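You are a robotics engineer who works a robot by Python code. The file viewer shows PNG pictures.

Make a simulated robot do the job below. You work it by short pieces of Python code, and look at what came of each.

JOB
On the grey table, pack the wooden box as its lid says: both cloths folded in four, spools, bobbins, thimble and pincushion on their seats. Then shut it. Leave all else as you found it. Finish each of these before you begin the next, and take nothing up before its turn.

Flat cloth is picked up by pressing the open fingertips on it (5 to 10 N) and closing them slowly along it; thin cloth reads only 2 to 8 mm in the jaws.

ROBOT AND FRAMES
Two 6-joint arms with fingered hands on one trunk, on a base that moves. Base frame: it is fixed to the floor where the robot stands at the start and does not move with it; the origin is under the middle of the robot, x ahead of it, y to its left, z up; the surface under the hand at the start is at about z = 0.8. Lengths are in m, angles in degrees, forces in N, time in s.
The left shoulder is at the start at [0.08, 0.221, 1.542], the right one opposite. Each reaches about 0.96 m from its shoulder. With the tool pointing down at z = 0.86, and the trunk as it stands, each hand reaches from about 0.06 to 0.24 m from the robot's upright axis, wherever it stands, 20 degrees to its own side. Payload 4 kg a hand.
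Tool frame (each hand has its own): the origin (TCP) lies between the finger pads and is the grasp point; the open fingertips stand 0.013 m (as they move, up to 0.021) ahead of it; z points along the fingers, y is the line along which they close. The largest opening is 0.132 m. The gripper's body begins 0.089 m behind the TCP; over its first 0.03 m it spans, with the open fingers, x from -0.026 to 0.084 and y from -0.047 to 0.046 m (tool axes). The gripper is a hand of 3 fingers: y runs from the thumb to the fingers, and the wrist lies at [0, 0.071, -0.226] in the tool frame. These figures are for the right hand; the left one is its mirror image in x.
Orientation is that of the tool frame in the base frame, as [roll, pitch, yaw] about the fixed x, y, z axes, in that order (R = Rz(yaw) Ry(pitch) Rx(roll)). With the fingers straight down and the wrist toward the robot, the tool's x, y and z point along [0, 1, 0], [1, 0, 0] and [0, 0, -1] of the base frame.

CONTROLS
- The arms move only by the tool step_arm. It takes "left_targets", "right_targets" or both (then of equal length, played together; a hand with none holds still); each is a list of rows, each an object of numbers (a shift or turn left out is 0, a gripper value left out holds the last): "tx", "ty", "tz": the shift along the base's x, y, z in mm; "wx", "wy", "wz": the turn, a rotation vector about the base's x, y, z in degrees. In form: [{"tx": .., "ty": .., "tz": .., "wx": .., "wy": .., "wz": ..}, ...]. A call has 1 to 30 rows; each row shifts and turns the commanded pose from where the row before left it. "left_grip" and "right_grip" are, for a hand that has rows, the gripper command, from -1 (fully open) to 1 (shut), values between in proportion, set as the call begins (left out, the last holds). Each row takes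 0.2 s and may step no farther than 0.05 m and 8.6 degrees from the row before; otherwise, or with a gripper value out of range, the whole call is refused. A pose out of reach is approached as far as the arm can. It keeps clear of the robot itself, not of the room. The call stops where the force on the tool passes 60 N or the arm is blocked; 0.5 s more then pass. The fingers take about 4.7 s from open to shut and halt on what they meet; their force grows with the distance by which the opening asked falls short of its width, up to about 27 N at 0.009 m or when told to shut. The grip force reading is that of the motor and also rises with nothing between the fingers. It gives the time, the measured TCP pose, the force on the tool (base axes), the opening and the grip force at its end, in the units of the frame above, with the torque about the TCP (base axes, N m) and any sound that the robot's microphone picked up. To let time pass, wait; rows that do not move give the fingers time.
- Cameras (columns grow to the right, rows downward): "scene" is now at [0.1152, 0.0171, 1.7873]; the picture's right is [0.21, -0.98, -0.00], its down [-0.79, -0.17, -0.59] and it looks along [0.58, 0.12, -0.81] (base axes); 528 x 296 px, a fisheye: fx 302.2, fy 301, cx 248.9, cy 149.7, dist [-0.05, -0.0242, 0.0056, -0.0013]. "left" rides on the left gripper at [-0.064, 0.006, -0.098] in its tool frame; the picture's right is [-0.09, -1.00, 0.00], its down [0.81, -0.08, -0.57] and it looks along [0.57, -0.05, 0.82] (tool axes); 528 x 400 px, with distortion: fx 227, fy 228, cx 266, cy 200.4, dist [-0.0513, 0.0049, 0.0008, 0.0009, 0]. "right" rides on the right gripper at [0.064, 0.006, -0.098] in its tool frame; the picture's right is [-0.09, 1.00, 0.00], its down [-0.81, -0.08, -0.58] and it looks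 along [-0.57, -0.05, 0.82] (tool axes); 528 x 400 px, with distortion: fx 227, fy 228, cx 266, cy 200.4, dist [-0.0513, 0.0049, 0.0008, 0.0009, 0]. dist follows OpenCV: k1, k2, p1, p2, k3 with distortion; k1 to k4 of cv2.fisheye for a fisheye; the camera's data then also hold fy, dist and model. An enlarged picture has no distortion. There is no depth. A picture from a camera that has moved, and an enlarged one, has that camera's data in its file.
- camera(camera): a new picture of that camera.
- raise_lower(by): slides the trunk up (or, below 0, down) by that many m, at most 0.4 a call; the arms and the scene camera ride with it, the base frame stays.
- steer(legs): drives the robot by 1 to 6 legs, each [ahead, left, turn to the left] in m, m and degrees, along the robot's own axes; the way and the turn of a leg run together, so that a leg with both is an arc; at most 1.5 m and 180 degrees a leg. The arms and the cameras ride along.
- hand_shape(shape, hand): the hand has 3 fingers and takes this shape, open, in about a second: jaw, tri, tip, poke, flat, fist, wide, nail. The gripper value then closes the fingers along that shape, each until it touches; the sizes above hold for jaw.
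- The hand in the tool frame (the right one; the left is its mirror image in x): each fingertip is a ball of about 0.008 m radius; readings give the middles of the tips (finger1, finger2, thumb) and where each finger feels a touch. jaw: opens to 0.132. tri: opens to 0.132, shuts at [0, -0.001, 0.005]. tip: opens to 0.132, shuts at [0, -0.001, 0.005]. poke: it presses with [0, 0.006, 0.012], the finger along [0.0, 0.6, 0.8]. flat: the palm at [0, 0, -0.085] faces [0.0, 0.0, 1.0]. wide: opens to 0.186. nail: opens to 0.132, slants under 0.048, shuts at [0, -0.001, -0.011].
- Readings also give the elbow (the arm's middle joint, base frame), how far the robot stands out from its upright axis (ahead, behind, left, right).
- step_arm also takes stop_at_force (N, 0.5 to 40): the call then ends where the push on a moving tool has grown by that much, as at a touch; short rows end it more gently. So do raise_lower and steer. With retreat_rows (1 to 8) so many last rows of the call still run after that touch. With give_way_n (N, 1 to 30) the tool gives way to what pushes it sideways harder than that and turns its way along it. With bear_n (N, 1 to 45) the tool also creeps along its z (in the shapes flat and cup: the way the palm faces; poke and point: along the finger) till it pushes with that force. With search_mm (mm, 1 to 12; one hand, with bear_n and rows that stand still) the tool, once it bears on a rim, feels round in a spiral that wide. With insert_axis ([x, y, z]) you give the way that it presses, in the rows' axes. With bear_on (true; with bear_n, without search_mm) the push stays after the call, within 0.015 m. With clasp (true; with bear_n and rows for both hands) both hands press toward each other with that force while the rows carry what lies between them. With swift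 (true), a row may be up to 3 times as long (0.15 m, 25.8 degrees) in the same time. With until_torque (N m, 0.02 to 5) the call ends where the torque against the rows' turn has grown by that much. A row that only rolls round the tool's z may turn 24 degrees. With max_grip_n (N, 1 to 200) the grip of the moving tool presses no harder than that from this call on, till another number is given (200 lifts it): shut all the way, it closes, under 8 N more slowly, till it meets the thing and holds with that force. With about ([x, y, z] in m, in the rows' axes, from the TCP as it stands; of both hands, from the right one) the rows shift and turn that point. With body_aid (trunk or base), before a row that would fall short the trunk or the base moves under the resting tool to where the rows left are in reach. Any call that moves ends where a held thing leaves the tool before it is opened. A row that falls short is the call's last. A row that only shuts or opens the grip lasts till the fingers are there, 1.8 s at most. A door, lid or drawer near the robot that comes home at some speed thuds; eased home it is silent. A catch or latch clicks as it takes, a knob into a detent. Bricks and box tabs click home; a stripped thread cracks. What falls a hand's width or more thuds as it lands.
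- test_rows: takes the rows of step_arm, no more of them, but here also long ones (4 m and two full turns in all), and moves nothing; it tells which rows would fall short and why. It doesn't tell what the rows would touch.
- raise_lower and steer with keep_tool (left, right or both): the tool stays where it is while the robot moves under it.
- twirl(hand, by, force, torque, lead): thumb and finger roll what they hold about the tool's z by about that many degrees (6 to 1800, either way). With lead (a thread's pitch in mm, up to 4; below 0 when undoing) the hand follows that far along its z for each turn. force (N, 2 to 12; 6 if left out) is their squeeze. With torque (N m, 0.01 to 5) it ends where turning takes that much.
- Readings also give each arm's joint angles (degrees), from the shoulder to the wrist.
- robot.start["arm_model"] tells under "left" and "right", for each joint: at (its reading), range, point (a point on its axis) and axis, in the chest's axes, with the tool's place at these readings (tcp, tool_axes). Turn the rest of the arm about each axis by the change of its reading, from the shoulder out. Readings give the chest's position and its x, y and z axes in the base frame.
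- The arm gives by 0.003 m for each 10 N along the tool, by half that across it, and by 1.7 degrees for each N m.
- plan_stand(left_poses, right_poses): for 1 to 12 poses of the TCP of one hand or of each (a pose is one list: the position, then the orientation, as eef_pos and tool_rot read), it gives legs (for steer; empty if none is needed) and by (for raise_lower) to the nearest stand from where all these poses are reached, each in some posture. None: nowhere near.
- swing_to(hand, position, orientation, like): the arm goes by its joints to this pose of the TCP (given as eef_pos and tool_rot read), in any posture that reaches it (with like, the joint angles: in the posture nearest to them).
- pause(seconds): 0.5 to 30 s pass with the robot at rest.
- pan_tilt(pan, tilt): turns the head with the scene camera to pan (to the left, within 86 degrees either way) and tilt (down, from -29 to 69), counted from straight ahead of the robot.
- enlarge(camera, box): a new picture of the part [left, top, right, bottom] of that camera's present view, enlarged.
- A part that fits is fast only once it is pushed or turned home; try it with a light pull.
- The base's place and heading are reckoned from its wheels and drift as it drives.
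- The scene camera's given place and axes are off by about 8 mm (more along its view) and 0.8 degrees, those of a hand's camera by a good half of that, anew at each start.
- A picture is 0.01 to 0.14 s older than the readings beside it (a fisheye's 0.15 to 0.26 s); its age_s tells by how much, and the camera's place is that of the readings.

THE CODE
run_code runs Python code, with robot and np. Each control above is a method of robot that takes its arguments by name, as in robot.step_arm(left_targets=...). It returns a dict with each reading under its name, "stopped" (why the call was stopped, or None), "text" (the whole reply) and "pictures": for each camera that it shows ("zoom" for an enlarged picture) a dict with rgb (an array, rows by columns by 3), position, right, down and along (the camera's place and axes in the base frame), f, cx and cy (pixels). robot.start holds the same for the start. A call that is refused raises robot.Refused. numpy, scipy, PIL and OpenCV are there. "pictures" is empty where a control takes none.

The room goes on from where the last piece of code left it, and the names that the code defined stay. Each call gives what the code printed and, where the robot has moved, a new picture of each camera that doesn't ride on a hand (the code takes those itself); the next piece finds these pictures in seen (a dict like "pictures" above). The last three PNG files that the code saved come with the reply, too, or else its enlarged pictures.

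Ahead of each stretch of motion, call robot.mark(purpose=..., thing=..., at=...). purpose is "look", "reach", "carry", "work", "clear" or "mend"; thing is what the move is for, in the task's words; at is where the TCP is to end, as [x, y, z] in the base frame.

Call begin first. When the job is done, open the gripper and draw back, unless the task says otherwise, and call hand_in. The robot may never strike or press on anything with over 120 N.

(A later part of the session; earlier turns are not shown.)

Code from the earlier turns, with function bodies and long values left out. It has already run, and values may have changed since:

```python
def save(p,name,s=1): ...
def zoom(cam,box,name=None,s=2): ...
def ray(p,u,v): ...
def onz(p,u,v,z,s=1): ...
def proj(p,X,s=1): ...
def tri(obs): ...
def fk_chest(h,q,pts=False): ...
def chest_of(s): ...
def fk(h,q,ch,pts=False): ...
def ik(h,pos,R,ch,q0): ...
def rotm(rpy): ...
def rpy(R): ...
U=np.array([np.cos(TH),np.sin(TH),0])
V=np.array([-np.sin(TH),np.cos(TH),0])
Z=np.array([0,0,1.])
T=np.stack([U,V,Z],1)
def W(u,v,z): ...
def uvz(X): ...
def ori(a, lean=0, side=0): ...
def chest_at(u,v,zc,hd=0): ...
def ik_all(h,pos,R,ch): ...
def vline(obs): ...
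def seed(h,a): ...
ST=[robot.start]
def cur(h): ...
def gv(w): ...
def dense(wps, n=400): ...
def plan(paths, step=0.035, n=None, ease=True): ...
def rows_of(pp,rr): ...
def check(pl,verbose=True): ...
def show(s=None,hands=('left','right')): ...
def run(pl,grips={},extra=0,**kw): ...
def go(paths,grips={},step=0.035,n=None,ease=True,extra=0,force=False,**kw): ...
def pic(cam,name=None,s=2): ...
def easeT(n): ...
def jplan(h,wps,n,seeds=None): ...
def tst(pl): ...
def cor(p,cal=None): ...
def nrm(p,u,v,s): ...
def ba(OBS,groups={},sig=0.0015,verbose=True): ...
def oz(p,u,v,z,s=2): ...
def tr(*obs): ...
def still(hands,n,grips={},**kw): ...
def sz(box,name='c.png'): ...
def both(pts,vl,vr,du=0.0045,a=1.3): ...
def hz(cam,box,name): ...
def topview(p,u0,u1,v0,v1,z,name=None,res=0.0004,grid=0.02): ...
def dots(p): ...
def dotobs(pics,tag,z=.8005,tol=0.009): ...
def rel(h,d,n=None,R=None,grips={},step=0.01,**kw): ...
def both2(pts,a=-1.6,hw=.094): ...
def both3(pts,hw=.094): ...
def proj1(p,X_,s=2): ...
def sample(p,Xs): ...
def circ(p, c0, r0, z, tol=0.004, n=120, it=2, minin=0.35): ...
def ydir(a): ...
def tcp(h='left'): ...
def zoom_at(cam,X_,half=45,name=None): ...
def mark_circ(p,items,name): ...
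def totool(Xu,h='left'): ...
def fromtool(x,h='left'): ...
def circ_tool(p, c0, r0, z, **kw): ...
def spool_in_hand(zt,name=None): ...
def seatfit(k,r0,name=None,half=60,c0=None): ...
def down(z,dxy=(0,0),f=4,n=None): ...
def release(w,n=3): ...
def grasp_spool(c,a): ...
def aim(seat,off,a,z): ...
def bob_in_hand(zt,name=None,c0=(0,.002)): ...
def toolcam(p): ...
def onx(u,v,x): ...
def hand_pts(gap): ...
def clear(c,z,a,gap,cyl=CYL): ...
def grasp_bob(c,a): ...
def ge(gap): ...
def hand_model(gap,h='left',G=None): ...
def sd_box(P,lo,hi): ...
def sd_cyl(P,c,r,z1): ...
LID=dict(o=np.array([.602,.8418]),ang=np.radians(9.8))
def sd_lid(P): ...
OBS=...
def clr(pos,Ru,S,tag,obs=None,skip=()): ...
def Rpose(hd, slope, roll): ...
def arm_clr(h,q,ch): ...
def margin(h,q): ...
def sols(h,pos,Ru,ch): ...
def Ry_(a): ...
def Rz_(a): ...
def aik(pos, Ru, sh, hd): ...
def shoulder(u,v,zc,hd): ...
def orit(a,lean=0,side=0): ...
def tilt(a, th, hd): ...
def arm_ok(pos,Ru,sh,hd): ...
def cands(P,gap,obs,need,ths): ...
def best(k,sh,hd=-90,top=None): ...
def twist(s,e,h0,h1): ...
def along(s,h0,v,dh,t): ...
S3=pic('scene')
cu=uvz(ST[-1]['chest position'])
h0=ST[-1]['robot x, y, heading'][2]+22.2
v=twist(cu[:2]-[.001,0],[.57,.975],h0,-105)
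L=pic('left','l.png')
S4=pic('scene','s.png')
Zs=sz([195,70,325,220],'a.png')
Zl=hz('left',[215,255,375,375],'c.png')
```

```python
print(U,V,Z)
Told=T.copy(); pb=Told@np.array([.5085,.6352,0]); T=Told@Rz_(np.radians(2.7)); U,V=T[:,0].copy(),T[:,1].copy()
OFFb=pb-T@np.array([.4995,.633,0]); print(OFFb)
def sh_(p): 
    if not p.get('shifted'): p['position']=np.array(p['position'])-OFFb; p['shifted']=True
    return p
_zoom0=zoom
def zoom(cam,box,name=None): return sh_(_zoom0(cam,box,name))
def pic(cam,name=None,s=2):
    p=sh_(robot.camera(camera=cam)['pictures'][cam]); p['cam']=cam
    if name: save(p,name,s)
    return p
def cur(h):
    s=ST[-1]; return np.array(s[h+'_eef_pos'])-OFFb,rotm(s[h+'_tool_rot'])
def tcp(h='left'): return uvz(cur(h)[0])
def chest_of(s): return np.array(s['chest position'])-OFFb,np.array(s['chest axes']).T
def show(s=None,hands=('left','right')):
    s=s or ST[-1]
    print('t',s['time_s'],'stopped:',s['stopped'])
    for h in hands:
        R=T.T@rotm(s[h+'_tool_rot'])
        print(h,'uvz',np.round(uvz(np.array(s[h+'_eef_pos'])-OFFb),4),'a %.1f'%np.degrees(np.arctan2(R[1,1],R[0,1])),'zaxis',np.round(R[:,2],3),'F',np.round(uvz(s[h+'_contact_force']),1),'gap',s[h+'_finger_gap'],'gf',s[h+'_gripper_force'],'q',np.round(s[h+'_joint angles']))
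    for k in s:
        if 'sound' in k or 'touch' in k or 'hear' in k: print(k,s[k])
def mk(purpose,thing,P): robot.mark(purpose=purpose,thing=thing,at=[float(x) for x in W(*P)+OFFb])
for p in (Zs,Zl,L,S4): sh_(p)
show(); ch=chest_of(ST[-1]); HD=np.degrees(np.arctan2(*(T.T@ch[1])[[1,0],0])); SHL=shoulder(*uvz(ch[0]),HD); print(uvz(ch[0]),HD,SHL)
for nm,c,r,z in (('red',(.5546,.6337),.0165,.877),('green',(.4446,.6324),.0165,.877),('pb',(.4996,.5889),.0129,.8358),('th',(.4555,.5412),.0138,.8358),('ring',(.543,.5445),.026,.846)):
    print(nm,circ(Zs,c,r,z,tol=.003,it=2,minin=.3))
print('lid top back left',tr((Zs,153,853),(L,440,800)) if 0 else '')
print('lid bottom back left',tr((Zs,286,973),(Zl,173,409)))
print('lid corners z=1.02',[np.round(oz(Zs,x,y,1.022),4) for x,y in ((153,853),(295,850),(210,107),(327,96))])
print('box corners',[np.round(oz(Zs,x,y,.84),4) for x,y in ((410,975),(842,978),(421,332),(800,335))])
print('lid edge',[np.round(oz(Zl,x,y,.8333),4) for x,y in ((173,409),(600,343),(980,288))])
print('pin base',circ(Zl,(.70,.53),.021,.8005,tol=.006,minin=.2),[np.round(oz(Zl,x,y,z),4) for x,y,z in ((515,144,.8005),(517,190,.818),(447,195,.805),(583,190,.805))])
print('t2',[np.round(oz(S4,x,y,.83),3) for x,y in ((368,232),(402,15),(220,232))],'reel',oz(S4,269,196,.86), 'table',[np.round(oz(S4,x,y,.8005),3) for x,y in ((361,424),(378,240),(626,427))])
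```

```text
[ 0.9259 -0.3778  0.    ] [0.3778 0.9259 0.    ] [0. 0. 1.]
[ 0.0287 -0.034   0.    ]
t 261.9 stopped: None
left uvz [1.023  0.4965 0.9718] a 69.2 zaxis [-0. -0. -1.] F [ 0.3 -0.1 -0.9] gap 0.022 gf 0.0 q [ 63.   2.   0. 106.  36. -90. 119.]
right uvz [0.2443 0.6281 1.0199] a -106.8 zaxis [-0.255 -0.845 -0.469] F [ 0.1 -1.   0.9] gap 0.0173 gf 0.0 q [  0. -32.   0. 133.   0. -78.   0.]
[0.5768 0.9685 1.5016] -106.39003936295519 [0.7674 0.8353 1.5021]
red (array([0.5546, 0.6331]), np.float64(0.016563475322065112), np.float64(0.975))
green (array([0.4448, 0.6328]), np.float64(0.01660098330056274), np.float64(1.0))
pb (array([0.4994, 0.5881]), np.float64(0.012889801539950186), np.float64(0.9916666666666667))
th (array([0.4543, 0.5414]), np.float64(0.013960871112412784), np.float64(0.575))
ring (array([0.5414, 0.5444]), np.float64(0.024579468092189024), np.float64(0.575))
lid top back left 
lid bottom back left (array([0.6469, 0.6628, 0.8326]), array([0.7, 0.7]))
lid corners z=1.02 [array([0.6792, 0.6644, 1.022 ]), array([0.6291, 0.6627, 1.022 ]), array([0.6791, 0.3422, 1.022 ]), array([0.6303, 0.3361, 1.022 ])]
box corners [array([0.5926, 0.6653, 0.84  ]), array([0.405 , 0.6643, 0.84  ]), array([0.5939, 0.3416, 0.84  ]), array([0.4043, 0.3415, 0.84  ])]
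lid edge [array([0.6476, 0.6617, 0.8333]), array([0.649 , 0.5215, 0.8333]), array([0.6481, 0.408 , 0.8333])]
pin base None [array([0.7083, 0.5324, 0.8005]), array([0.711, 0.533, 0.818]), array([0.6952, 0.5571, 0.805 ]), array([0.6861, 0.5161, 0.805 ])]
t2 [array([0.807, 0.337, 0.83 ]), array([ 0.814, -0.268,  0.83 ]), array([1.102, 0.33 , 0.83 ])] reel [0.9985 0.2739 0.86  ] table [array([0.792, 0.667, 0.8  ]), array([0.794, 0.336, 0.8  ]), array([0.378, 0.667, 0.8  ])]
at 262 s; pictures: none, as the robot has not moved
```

```python
LID['o']=np.array([.599,.8413])
OBS['box']=lambda P:sd_box(P,[.405,.341,.8],[.595,.665,.84])
OBS['table']=lambda P:sd_box(P,[.378,-.26,.77],[.794,.668,.8005])
OBS['t2']=lambda P:sd_box(P,[.805,-.3,.6],[1.5,.34,.833])
OBS['reel']=lambda P:sd_cyl(P,(.9985,.274),.04,.87)
OBS['thimble']=lambda P:sd_cyl(P,(.6974,.328),.009,.821)
OBS['pin']=lambda P:sd_cyl(P,(.688,.534),.022,.84)
BB=np.array([.6398,.3768])
L_=[]
for gap in (.11,.09,.08,.07,.06,.05):
    S,tag=hand_model(gap); tip=S[0,:3]
    for hd in range(185,256,5):
        for sl in (7,10,13,16,20,24,28):
            for ro in range(10,70,5):
                Ru=Rpose(hd,sl,ro); pos=np.array([BB[0]+.001,BB[1],.8197])-Ru@tip; c=clr(pos,Ru,S,tag)
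                if c[0]<.002: continue
                m,ca,q=arm_ok(pos,Ru,SHL,HD)
                if m<8 or ca<.01: continue
                c2=min(clr(pos+np.array([.09,.035,0])*t,Ru,S,tag,obs=('t2','thimble','pin','reel')) for t in (0,.25,.5,.75,1))
                c3=clr(pos,Ru,S[19:],tag[19:],obs=('lid',))
                if c2[0]>.008: L_.append((c[0],pos,Ru,(gap,hd,sl,ro,c,c2,c3,np.round(q))))
L_.sort(key=lambda x:-x[0]); print(len(L_)); [print(x[3]) for x in L_[:25]]
```

```text
289
(0.07, 215, 7, 45, (0.0045, 'lid', 'th'), (0.0427, 'thimble', 'f'), (0.0057, 'lid', 'f'), array([ 30.,  19.,   0.,  35.,  57., -80., -69.]))
(0.07, 220, 7, 45, (0.0045, 'lid', 'th'), (0.0427, 'thimble', 'f'), (0.006, 'lid', 'f'), array([ 30.,  14.,   0.,  43.,  59., -77., -65.]))
(0.07, 225, 7, 45, (0.0044, 'lid', 'th'), (0.0421, 'pin', 'palm'), (0.0073, 'lid', 'f'), array([ 30.,   9.,   0.,  49.,  61., -74., -61.]))
(0.07, 230, 7, 45, (0.0044, 'lid', 'th2'), (0.0322, 'pin', 'palm'), (0.0095, 'lid', 'f'), array([ 29.,   6.,   0.,  54.,  62., -71., -57.]))
(0.06, 220, 7, 35, (0.0044, 'lid', 'th'), (0.0242, 'thimble', 'f'), (0.0113, 'lid', 'f'), array([ 31.,  20.,   0.,  29.,  62., -80., -65.]))
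(0.07, 215, 7, 40, (0.0043, 'lid', 'th'), (0.0354, 't2', 'f'), (0.0117, 'lid', 'f'), array([ 31.,  23.,   0.,  26.,  58., -80., -70.]))
(0.07, 220, 7, 40, (0.0043, 'lid', 'th'), (0.0355, 't2', 'f'), (0.0124, 'lid', 'f'), array([ 31.,  16.,   0.,  37.,  60., -79., -64.]))
(0.06, 225, 7, 35, (0.0043, 'lid', 'th'), (0.0243, 'thimble', 'f'), (0.0132, 'lid', 'f'), array([ 31.,  14.,   0.,  38.,  65., -78., -60.]))
(0.08, 210, 7, 50, (0.0042, 'lid', 'th'), (0.0375, 't2', 'box'), (0.0044, 'lid', 'f'), array([ 30.,  21.,   0.,  34.,  53., -80., -74.]))
(0.08, 215, 7, 50, (0.0042, 'lid', 'th'), (0.0494, 'thimble', 'th'), (0.0044, 'lid', 'f'), array([ 30.,  15.,   0.,  42.,  55., -79., -69.]))
(0.08, 220, 7, 50, (0.0042, 'lid', 'th'), (0.0494, 'thimble', 'th'), (0.0051, 'lid', 'f'), array([ 30.,  11.,   0.,  49.,  57., -76., -65.]))
(0.07, 225, 7, 40, (0.0042, 'lid', 'th'), (0.0354, 't2', 'f'), (0.0138, 'lid', 'f'), array([ 30.,  12.,   0.,  44.,  63., -76., -60.]))
(0.05, 230, 10, 40, (0.0042, 'lid', 'th2'), (0.0241, 'thimble', 'f'), (0.0042, 'lid', 'f'), array([ 28.,   6.,   0.,  53.,  62., -72., -52.]))
(0.08, 225, 7, 50, (0.0041, 'lid', 'th'), (0.0447, 'pin', 'palm'), (0.0056, 'lid', 'f'), array([ 29.,   7.,   0.,  54.,  58., -73., -61.]))
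(0.06, 215, 10, 40, (0.0041, 'lid', 'th'), (0.0297, 'thimble', 'f'), (0.0051, 'lid', 'f'), array([ 30.,  20.,   0.,  34.,  56., -81., -64.]))
(0.06, 230, 7, 35, (0.0041, 'lid', 'th2'), (0.0242, 'thimble', 'f'), (0.0157, 'lid', 'f'), array([ 30.,   9.,   0.,  45.,  67., -75., -56.]))
(0.08, 215, 7, 45, (0.004, 'lid', 'th'), (0.0464, 't2', 'f'), (0.0119, 'lid', 'f'), array([ 30.,  19.,   0.,  36.,  56., -80., -69.]))
(0.08, 220, 7, 45, (0.004, 'lid', 'th'), (0.0459, 't2', 'f'), (0.0123, 'lid', 'f'), array([ 30.,  14.,   0.,  44.,  58., -78., -64.]))
(0.08, 230, 7, 50, (0.004, 'lid', 'th2'), (0.0349, 'pin', 'palm'), (0.0072, 'lid', 'f'), array([ 28.,   4.,   0.,  58.,  60., -69., -58.]))
(0.07, 220, 7, 35, (0.004, 'lid', 'th'), (0.0274, 't2', 'f'), (0.0185, 'lid', 'f'), array([ 31.,  20.,   0.,  29.,  62., -80., -65.]))
(0.07, 230, 7, 40, (0.004, 'lid', 'th2'), (0.0336, 'pin', 'palm'), (0.0159, 'lid', 'f'), array([ 30.,   7.,   0.,  50.,  65., -73., -56.]))
(0.06, 220, 10, 40, (0.004, 'lid', 'th'), (0.0297, 'thimble', 'f'), (0.0055, 'lid', 'f'), array([ 30.,  14.,   0.,  42.,  58., -79., -59.]))
(0.05, 225, 10, 35, (0.004, 'lid', 'th'), (0.0183, 'thimble', 'f'), (0.006, 'lid', 'f'), array([ 30.,  12.,   0.,  43.,  62., -78., -55.]))
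(0.08, 215, 7, 40, (0.0039, 'lid', 'th'), (0.0378, 't2', 'f'), (0.0189, 'lid', 'f'), array([ 31.,  23.,   0.,  26.,  58., -81., -70.]))
(0.08, 225, 7, 45, (0.0039, 'lid', 'th'), (0.0453, 't2', 'f'), (0.0132, 'lid', 'f'), array([ 30.,   9.,   0.,  50.,  60., -75., -60.]))
at 262 s; pictures: none, as the robot has not moved
```

```python
def path_clr(pl,gap,h='left',skip=(),obs=None,verbose=False):
    pp,rr=pl[h]; S,tag=hand_model(gap,h); ch=chest_of(ST[-1]); q=np.array(ST[-1][h+'_joint angles']); out=[]; oa=[]
    for i,(p_,r_) in enumerate(zip(pp,rr.as_matrix())):
        c=clr(uvz(p_),T.T@r_,S,tag,skip=skip,obs=obs); q,e=ik(h,p_,r_,ch,q); a=arm_clr(h,q,ch); out.append((c,i)); oa.append((a,i))
        if verbose: print(i,np.round(uvz(p_),3),c,a,np.round(q),'%.1f'%e)
    d=np.linalg.norm(np.diff(pp,axis=0),axis=1).max(); a=np.degrees((rr[1:]*rr[:-1].inv()).magnitude()).max()
    print('hand',min(out),'arm',min(oa),'max step %.3f %.1f'%(d,a))
def qof(pos,Ru): 
    o=aik(np.array(pos),Ru,SHL,HD); return o[0][0] if o[0][0][5]<0 else o[1][0]
def jp(wps,n): return {'left':jplan('left',[(W(*p),T@r) for p,r in wps],n,seeds=[qof(p,r) for p,r in wps])}
def lp(wps,n=None,step=.02): return plan({'left':[(W(*p),T@r) for p,r in wps]},n=n,step=step)
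GP=.07; S,tag=hand_model(GP); TIP=S[0,:3]; RP=Rpose(220,10,40)
print(clr(np.array([BB[0]+.001,BB[1],.8197])-RP@TIP,RP,S,tag))
pre=np.array([.70,.40,.84])-RP@TIP; print(pre,qof(pre,RP))
pl=jp([(pre,RP)],30); path_clr(pl,GP,verbose=True)
```

```text
(0.0035, 'lid', 'th')
[0.7209 0.3736 0.8685] [ 39.0388  10.6998   0.      52.1767  52.9745 -89.6265 -58.5615]
0 [1.023 0.497 0.972] (0.1636, 'reel', 'th') (0.138, 'lid') [ 62.   2.   0. 105.  36. -90. 119.] 0.0
1 [1.023 0.495 0.97 ] (0.1614, 'reel', 'th') (0.138, 'lid') [ 62.   2.   0. 105.  36. -90. 118.] 0.0
2 [1.023 0.492 0.966] (0.1577, 'reel', 'th') (0.138, 'lid') [ 62.   3.   0. 104.  36. -90. 115.] 0.0
3 [1.024 0.488 0.962] (0.1524, 'reel', 'th') (0.138, 'lid') [ 61.   3.   0. 103.  37. -90. 112.] 0.0
4 [1.024 0.483 0.956] (0.1456, 'reel', 'th') (0.137, 'lid') [ 61.   3.   0. 102.  37. -90. 108.] 0.0
5 [1.023 0.475 0.949] (0.1373, 'reel', 'th') (0.137, 'lid') [ 60.   3.   0. 100.  38. -90. 102.] 0.0
6 [1.022 0.466 0.94 ] (0.1277, 'reel', 'th') (0.136, 'lid') [ 59.   3.   0.  98.  38. -90.  96.] 0.0
7 [1.019 0.455 0.931] (0.117, 'reel', 'th') (0.135, 'lid') [ 58.   4.   0.  96.  39. -90.  89.] 0.0
8 [1.014 0.444 0.923] (0.1064, 't2', 'th') (0.135, 'lid') [ 58.   4.   0.  94.  40. -90.  81.] 0.0
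9 [1.008 0.432 0.914] (0.0947, 't2', 'th') (0.134, 'lid') [ 57.   5.   0.  92.  40. -90.  74.] 0.0
10 [1.001 0.42  0.907] (0.0834, 't2', 'th') (0.133, 'lid') [ 56.   5.   0.  90.  41. -90.  67.] 0.0
11 [0.992 0.408 0.899] (0.0727, 't2', 'th') (0.132, 'lid') [ 55.   5.   0.  87.  42. -90.  59.] 0.0
12 [0.981 0.397 0.893] (0.0627, 't2', 'th') (0.131, 'lid') [ 54.   6.   0.  85.  42. -90.  52.] 0.0
13 [0.969 0.386 0.887] (0.0534, 't2', 'th') (0.129, 'lid') [ 53.   6.   0.  83.  43. -90.  45.] 0.0
14 [0.956 0.376 0.881] (0.042, 'reel', 'f') (0.128, 'lid') [ 52.   6.   0.  81.  44. -90.  37.] 0.0
15 [0.941 0.367 0.876] (0.0306, 'reel', 'f') (0.126, 'lid') [ 51.   7.   0.  79.  45. -90.  30.] 0.0
16 [0.925 0.359 0.872] (0.026, 'reel', 'f') (0.125, 'lid') [ 50.   7.   0.  76.  45. -90.  23.] 0.0
17 [0.908 0.352 0.869] (0.0245, 't2', 'f') (0.123, 'lid') [ 49.   7.   0.  74.  46. -90.  15.] 0.0
18 [0.89  0.347 0.866] (0.0213, 't2', 'th') (0.121, 'lid') [ 48.   8.   0.  72.  47. -90.   8.] 0.0
19 [0.872 0.343 0.864] (0.0185, 't2', 'th') (0.119, 'lid') [ 47.   8.   0.  70.  47. -90.   1.] 0.0
20 [0.853 0.341 0.863] (0.0171, 't2', 'th') (0.117, 'lid') [ 46.   8.   0.  68.  48. -90.  -7.] 0.0
21 [0.834 0.34  0.862] (0.0178, 't2', 'th') (0.115, 'lid') [ 45.   9.   0.  65.  49. -90. -14.] 0.0
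22 [0.814 0.342 0.862] (0.0254, 't2', 'f') (0.112, 'lid') [ 44.   9.   0.  63.  49. -90. -21.] 0.0
23 [0.795 0.344 0.862] (0.028, 't2', 'f') (0.11, 'lid') [ 43.   9.   0.  61.  50. -90. -29.] 0.0
24 [0.777 0.349 0.863] (0.0311, 't2', 'f') (0.108, 'lid') [ 42.  10.   0.  59.  51. -90. -36.] 0.0
25 [0.761 0.354 0.864] (0.0312, 'table', 'th') (0.105, 'lid') [ 41.  10.   0.  57.  51. -90. -42.] 0.0
26 [0.748 0.359 0.866] (0.031, 'table', 'th') (0.104, 'lid') [ 41.  10.   0.  56.  52. -90. -47.] 0.0
27 [0.737 0.364 0.867] (0.0307, 'table', 'th') (0.102, 'lid') [ 40.  10.   0.  54.  52. -90. -52.] 0.0
28 [0.729 0.369 0.868] (0.0301, 'table', 'th') (0.101, 'lid') [ 40.  11.   0.  53.  52. -90. -55.] 0.0
29 [0.724 0.372 0.868] (0.0297, 'table', 'th') (0.1, 'lid') [ 39.  11.   0.  53.  53. -90. -57.] 0.0
30 [0.721 0.374 0.869] (0.0295, 'table', 'th') (0.099, 'lid') [ 39.  11.   0.  52.  53. -90. -59.] 0.0
hand ((0.0171, 't2', 'th'), 20) arm ((0.099, 'lid'), 30) max step 0.019 7.2
at 262 s; pictures: none, as the robot has not moved
```

```python
def bump(pl,d,h='left'):
    pp,rr=pl[h]; s=np.r_[0,np.cumsum(np.maximum(np.linalg.norm(np.diff(pp,axis=0),axis=1),(rr[1:]*rr[:-1].inv()).magnitude()*.3))]; t=s/s[-1]
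    return {h:(pp+np.outer(np.sin(np.pi*t),T@np.array(d)),rr)}
pl=bump(jp([(pre,RP)],30),(0,.02,.045)); path_clr(pl,GP)
if tst(pl):
    mk('reach','blue bobbin',pre); run(pl,{'left':gv(GP)},max_grip_n=200)
    print(ST[-1]['left_fingertips'])
    L1=pic('left','l.png'); Z1=zoom_at('left',(BB[0],BB[1],.81),45,'a.png')
```

```text
hand ((0.0295, 'table', 'th'), 30) arm ((0.099, 'lid'), 30) max step 0.020 7.2
every row is in reach
t 268.4 stopped: None
left uvz [0.7214 0.3727 0.8679] a -58.6 zaxis [-0.754 -0.632 -0.179] F [-0.6  1.5 -0.5] gap 0.0688 gf 0.0 q [ 40.  10.   0.  54.  52. -90. -58.]
[[-0.0118, 0.0414, 0.0052], [0.0122, 0.0437, 0.006], [-0.0003, -0.0442, 0.0043]]
at 268 s; pictures: scene, l.png, a.png
```

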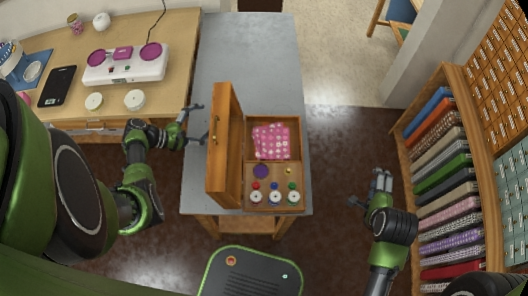

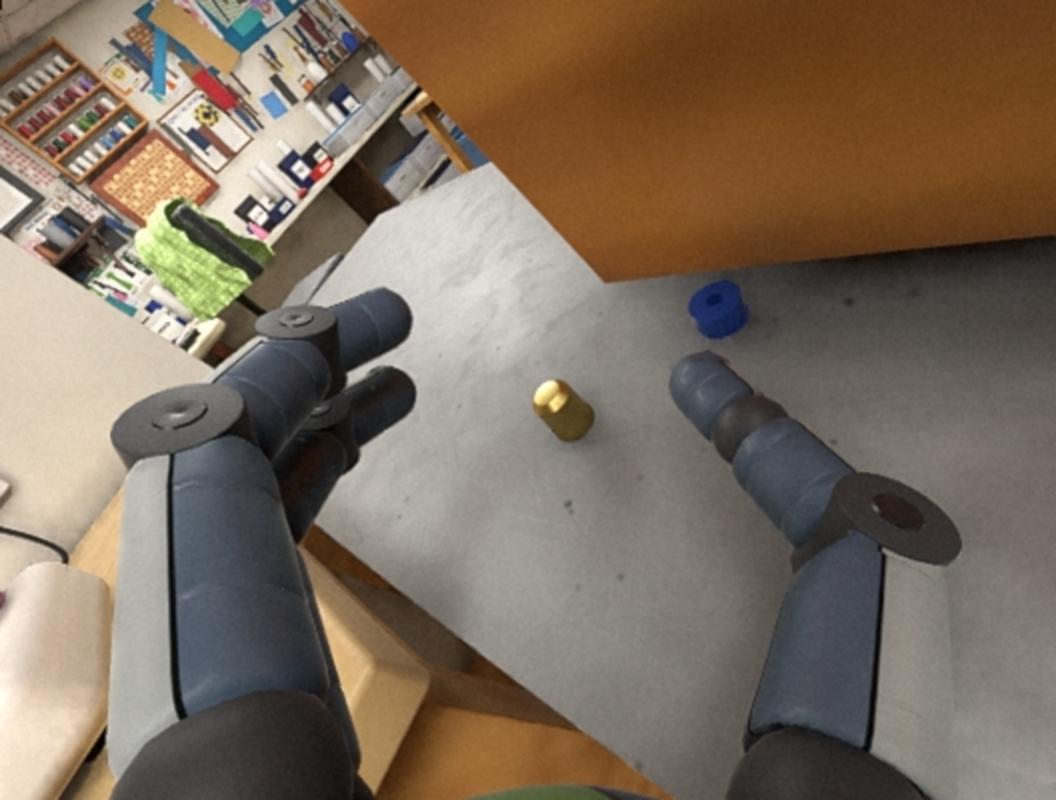

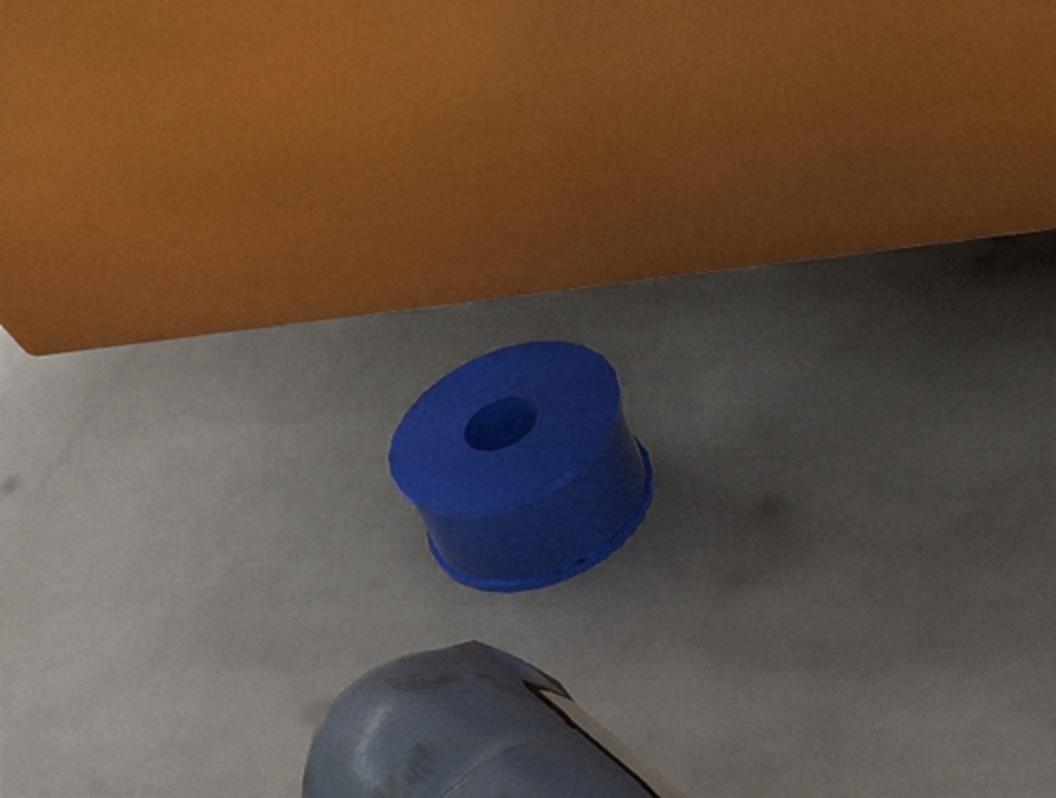

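```python
for z in (.8105,.8115,.8125): print(z,np.round(oz(Z1,500,424,z),4),circ(Z1,oz(Z1,500,424,z),.0103,z,tol=.003,it=3))
print('bottom',circ(Z1,oz(Z1,500,424,.8115),.0103,.8005,tol=.002,it=2,minin=.15))
for z in (.831,.8326,.834): print(z,np.round(oz(Z1,35,356,z),4),np.round(oz(Z1,1050,230,z),4))
# lid edge line from two views
def ray(p,x,y): 
    a=uvz(cor(p)['position']); b=oz(p,x,y,.8); return a,(b-a)/np.linalg.norm(b-a)
def plane(p,A,B):
    a,d1=ray(p,*A); _,d2=ray(p,*B); n=np.cross(d1,d2); n/=np.linalg.norm(n); return n,n@a
n1,c1=plane(Z1,(35,356),(1050,230)); n2,c2=plane(Zl,(173,409),(980,288))
for v in (.34,.377,.5): print(v,np.linalg.solve(np.array([n1,n2,[0,1,0]]),[c1,c2,v]))
Zt=zoom_at('left',(.6974,.328,.81),28,'b.png')
print('tip',fromtool(ST[-1]['left_fingertips'][2]))
```

```text
0.8105 [0.6416 0.3755 0.8105] (array([0.642 , 0.3759]), np.float64(0.010637617723080011), np.float64(0.7083333333333334))
0.8115 [0.6426 0.3762 0.8115] (array([0.6431, 0.3764]), np.float64(0.01055597923991288), np.float64(0.7083333333333334))
0.8125 [0.6436 0.3768 0.8125] (array([0.6435, 0.3768]), np.float64(0.010073255184884385), np.float64(0.6916666666666667))
bottom (array([0.6431, 0.3765]), np.float64(0.010090777767754758), np.float64(0.6833333333333333))
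0.831 [0.6477 0.3378 0.831 ] [0.6478 0.4215 0.831 ]
0.8326 [0.6495 0.3395 0.8326] [0.6495 0.422  0.8326]
0.834 [0.651  0.3411 0.834 ] [0.6511 0.4225 0.834 ]
Traceback (most recent call last):
  File "code18", line 2, in oz
    def oz(p,u,v,z,s=2): return uvz(onz(cor(p),u,v,z,s))
                                    ~~~^^^^^^^^^^^^^^^^
  File "code3", line 19, in onz
    o,d=ray(p,u,v); return o+d*(z-o[2])/d[2]
        ~~~^^^^^^^
  File "code102", line 6, in ray
    a=uvz(cor(p)['position']); b=oz(p,x,y,.8); return a,(b-a)/np.linalg.norm(b-a)
          ~~~^^^
  File "code15", line 8, in cor
    u_,_,vt=np.linalg.svd(A); A=u_@vt
            ~~~~~~~~~~~~~^^^
RecursionError: maximum recursion depth exceeded
at 268 s; pictures: none, as the robot has not moved
```

```python
import linecache,ast
src=''.join(linecache.getlines('code3')); 
for nd in ast.parse(src).body:
    if isinstance(nd,ast.FunctionDef):
        print(nd.name,end=' ')
        if nd.name=='ray': seg=ast.get_source_segment(src,nd); print('\n'+seg)
defs={}
for i in range(1,102):
    s_=''.join(linecache.getlines('code%d'%i))
    if not s_: continue
    try:
        for nd in ast.parse(s_).body:
            if isinstance(nd,ast.FunctionDef): defs.setdefault(nd.name,[]).append((i,ast.get_source_segment(s_,nd)))
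    except Exception as e: print(i,e)
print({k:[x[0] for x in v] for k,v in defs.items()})
exec(defs['ray'][-1][1],globals())
def uray(p,x,y): 
    a=uvz(cor(p)['position']); b=oz(p,x,y,.8); return a,(b-a)/np.linalg.norm(b-a)
def uplane(p,A,B):
    a,d1=uray(p,*A); _,d2=uray(p,*B); n=np.cross(d1,d2); n/=np.linalg.norm(n); return n,n@a
n1,c1=uplane(Z1,(35,356),(1050,230)); n2,c2=uplane(Zl,(173,409),(980,288))
for v in (.34,.377,.5): print(v,np.linalg.solve(np.array([n1,n2,[0,1,0]]),[c1,c2,v]))
Zt=zoom_at('left',(.6974,.328,.81),28,'b.png')
print('tip',fromtool(ST[-1]['left_fingertips'][2]))
```

```text
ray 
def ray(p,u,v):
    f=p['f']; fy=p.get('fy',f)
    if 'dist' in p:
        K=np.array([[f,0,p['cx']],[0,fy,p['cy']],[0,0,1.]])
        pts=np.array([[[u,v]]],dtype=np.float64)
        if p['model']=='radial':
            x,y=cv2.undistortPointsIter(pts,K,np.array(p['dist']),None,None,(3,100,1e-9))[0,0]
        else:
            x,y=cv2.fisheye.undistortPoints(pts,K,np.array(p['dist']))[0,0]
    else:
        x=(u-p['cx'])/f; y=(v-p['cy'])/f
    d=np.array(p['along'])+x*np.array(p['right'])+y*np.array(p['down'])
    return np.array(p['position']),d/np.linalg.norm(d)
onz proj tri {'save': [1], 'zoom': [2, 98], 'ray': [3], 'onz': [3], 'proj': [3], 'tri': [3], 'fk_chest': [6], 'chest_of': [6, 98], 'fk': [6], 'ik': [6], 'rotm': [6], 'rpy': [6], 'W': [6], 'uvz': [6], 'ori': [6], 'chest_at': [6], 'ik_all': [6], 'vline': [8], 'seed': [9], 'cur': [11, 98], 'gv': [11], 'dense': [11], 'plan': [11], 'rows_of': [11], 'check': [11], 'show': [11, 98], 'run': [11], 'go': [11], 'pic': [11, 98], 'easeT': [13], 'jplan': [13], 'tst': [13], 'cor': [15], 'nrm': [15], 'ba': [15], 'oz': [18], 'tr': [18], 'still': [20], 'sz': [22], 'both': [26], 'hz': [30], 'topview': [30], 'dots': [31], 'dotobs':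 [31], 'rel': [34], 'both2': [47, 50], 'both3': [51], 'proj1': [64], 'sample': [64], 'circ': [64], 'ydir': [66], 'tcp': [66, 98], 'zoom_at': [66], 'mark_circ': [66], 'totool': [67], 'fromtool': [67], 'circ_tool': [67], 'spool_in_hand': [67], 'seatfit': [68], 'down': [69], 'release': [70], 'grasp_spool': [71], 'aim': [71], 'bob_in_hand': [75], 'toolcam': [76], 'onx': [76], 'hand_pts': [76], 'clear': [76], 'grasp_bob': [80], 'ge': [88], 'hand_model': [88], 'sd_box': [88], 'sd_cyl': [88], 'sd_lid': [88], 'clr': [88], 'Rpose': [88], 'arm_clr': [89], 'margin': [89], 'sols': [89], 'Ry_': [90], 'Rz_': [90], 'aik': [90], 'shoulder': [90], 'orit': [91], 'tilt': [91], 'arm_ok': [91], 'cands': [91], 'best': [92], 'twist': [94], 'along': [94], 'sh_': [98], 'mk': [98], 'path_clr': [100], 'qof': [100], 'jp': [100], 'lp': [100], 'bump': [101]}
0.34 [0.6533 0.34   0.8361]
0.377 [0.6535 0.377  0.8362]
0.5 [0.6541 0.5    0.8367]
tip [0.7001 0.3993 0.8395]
at 268 s; pictures: b.png
```

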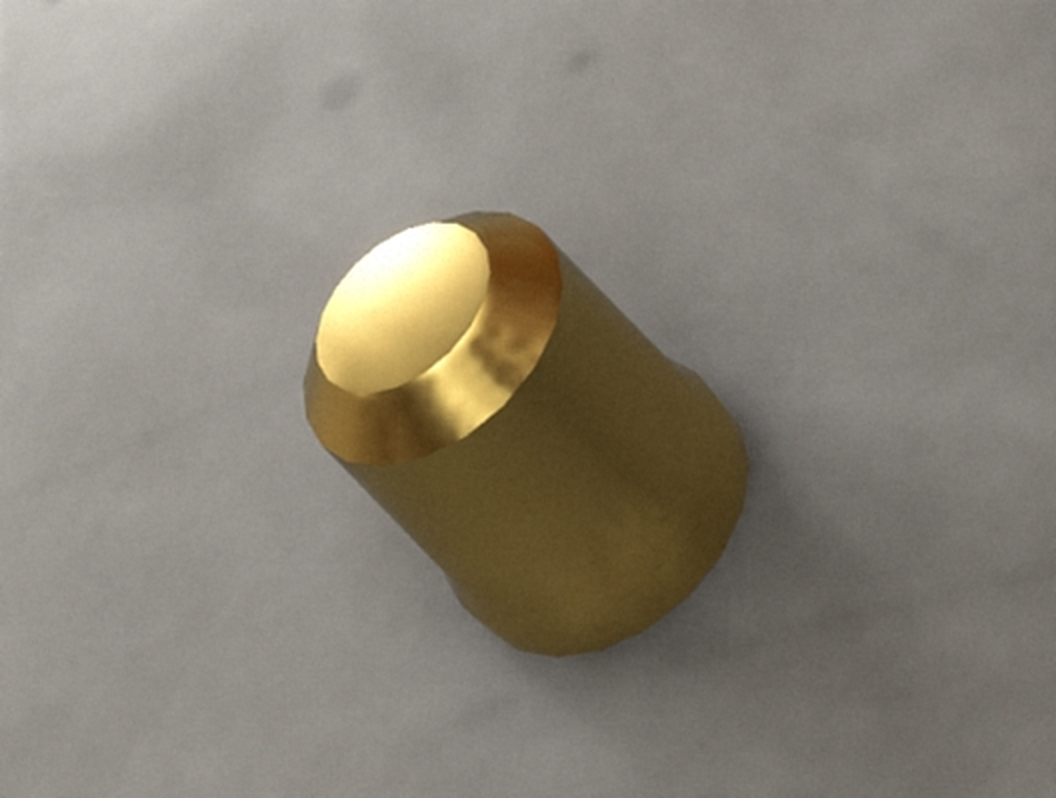

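```python
BB=np.array([.6431,.3764]); LID['o']=np.array([.601,.8418]); OBS['thimble']=lambda P:sd_cyl(P,(.700,.328),.009,.821)
tipv=np.array(ST[-1]['left_fingertips'][2]); Rn=T.T@cur('left')[1]
def tp(P): return np.array(P)-RP@tipv
pl=lp([(tp((.675,.388,.8245)),RP),(tp((.660,.382,.8220)),RP),(tp((BB[0]+.0005,BB[1],.8218)),RP)],n=10); path_clr(pl,GP)
mk('reach','blue bobbin',tp((BB[0],BB[1],.819)))
s=run(pl,stop_at_force=3)
print('tip',fromtool(ST[-1]['left_fingertips'][2]))
Z2=zoom_at('left',(BB[0],BB[1],.815),45,'a.png')
```

```text
hand ((0.0022, 'lid', 'th'), 10) arm ((0.078, 'lid'), 10) max step 0.008 0.1
t 271.6 stopped: None
left uvz [0.6648 0.35   0.8506] a -58.5 zaxis [-0.756 -0.631 -0.174] F [-0.8  1.6 -0.9] gap 0.0688 gf 0.0 q [ 31.  13.   0.  46.  57. -81. -58.]
tip [0.6436 0.3765 0.822 ]
at 272 s; pictures: scene, a.png
```

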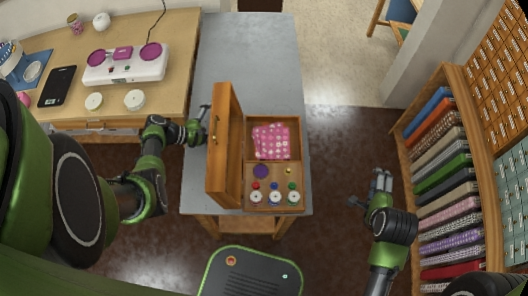

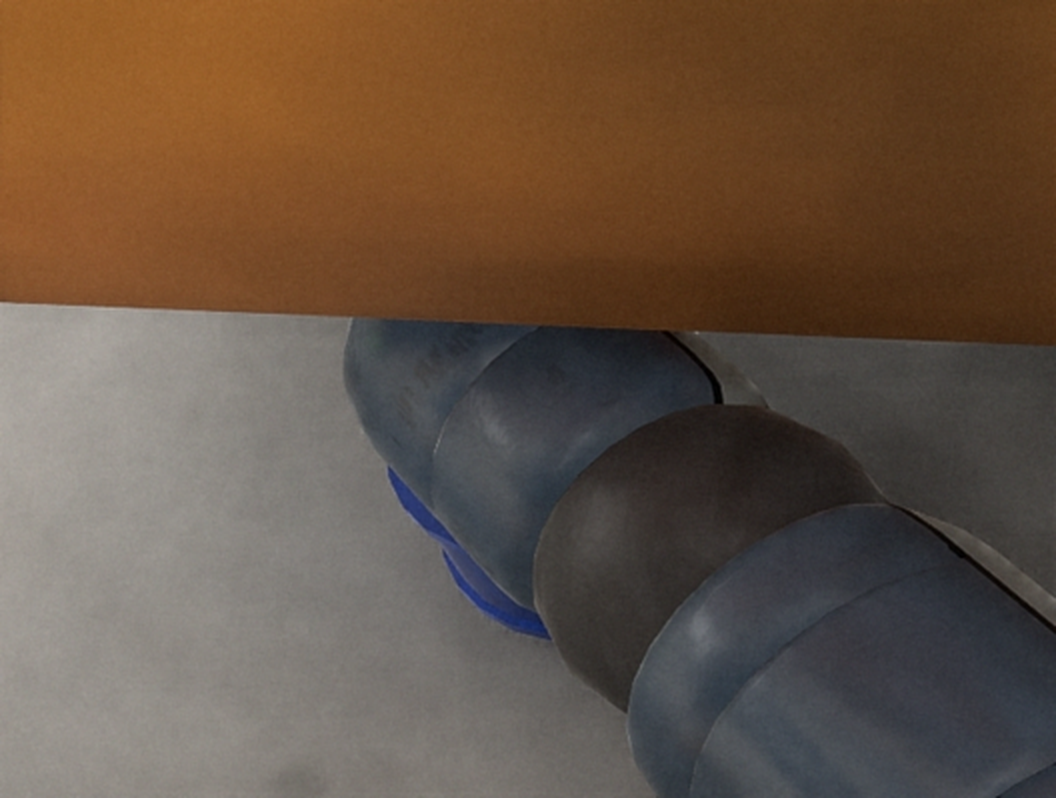

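```python
RP=Rpose(220,16,40)
pl=lp([(tp((BB[0]+.0003,BB[1],.8188)),RP)],n=3); path_clr(pl,GP)
mk('work','blue bobbin',tp((BB[0],BB[1],.818)))
s=run(pl,stop_at_force=3)
print('tip',fromtool(ST[-1]['left_fingertips'][2]),ST[-1]['left_fingertips'])
Z2=zoom_at('left',(BB[0],BB[1],.815),45,'a.png')
```

```text
hand ((0.002, 'lid', 'th'), 0) arm ((0.073, 'lid'), 3) max step 0.002 2.5
t 273.2 stopped: stopped in row 3 (left hand): the force on the tool changed by as much as was asked; the commanded pose now lies on the row's line, as far along as the tool got
left uvz [0.6626 0.3485 0.8485] a -62.1 zaxis [-0.74  -0.621 -0.257] F [-0.9  1.3  2.4] gap 0.0683 gf 0.0 q [ 29.  12.   0.  51.  53. -82. -51.]
left_touch [None, None, [0.005, -0.0482, 0.0108]]
tip [0.6439 0.3758 0.821 ] [[-0.0118, 0.0414, 0.0052], [0.0122, 0.0437, 0.006], [0.0001, -0.0428, 0.004]]
at 273 s; pictures: scene, a.png
```

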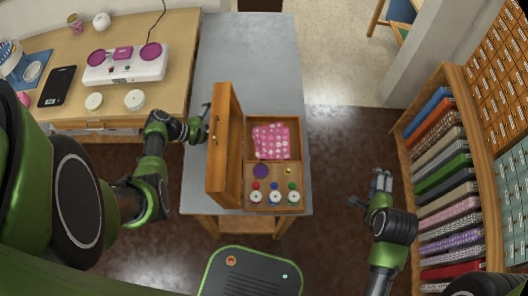

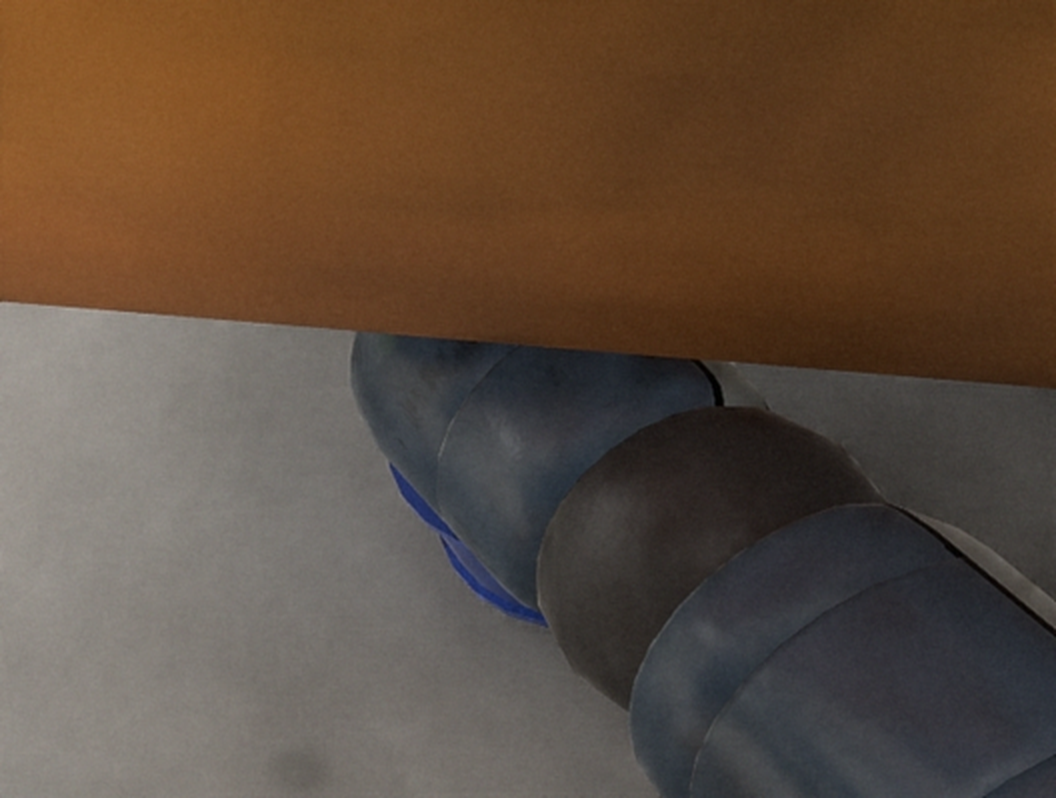

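```python
pl=lp([(tcp()+[.092,.04,0],T.T@cur('left')[1])],n=10); path_clr(pl,GP,obs=('t2','thimble','pin','reel'))
mk('work','blue bobbin',tcp()+[.092,.04,0])
s=rel('left',[.03,.012,0],n=5,stop_at_force=6)
print('tip',fromtool(ST[-1]['left_fingertips'][2]),ST[-1]['left_fingertips'])
Z2=zoom_at('left',fromtool(ST[-1]['left_fingertips'][2])-[0,0,.005],45,'a.png')
```

```text
hand ((0.0354, 'thimble', 'f'), 3) arm ((0.074, 'lid'), 0) max step 0.012 0.0
t 275.2 stopped: None
left uvz [0.6928 0.3605 0.8494] a -61.6 zaxis [-0.74  -0.624 -0.251] F [-0.7  1.8  5.1] gap 0.07 gf 0.0 q [ 34.  11.   0.  51.  52. -85. -54.]
left_touch [None, None, [0.0044, -0.0501, 0.0108]]
tip [0.6733 0.3885 0.821 ] [[-0.0118, 0.0414, 0.0052], [0.0122, 0.0437, 0.006], [0.0001, -0.0442, 0.0041]]
at 275 s; pictures: scene, a.png
```

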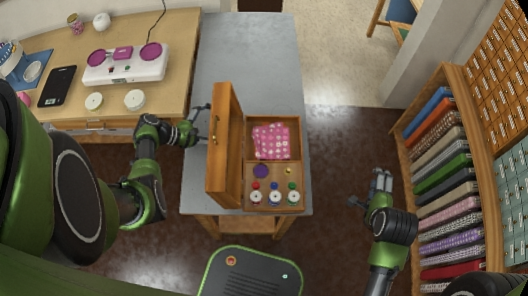

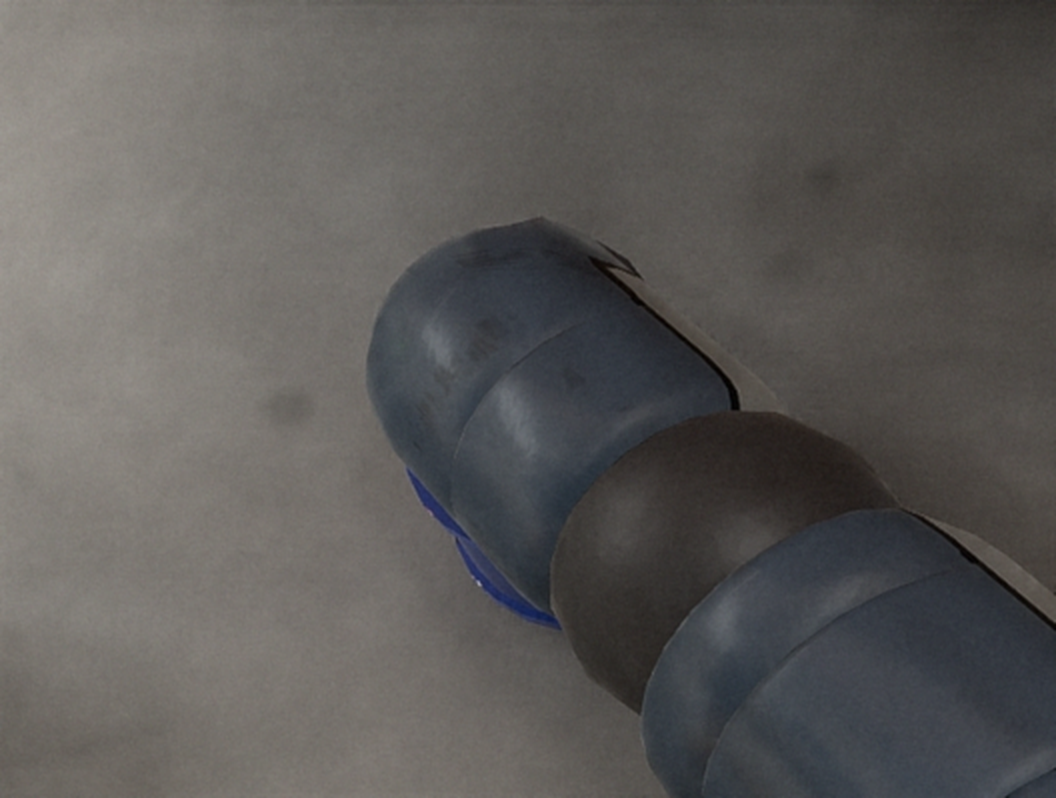

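```python
s=rel('left',[.064,.028,0.0003],n=8,stop_at_force=6)
print('tip',fromtool(ST[-1]['left_fingertips'][2]),ST[-1]['left_fingertips'])
Z2=zoom_at('left',fromtool(ST[-1]['left_fingertips'][2])-[0,0,.005],45,'a.png')
```

```text
t 278.6 stopped: None
left uvz [0.7564 0.3886 0.8489] a -61.7 zaxis [-0.741 -0.623 -0.251] F [-1.9  1.   4.6] gap 0.0688 gf 0.1 q [ 44.  11.   0.  52.  47. -92. -59.]
left_touch [None, None, [0.0054, -0.0505, 0.0111]]
tip [0.7369 0.4166 0.8205] [[-0.0118, 0.0414, 0.0052], [0.0122, 0.0437, 0.006], [0.0001, -0.0442, 0.0041]]
at 279 s; pictures: scene, a.png
```

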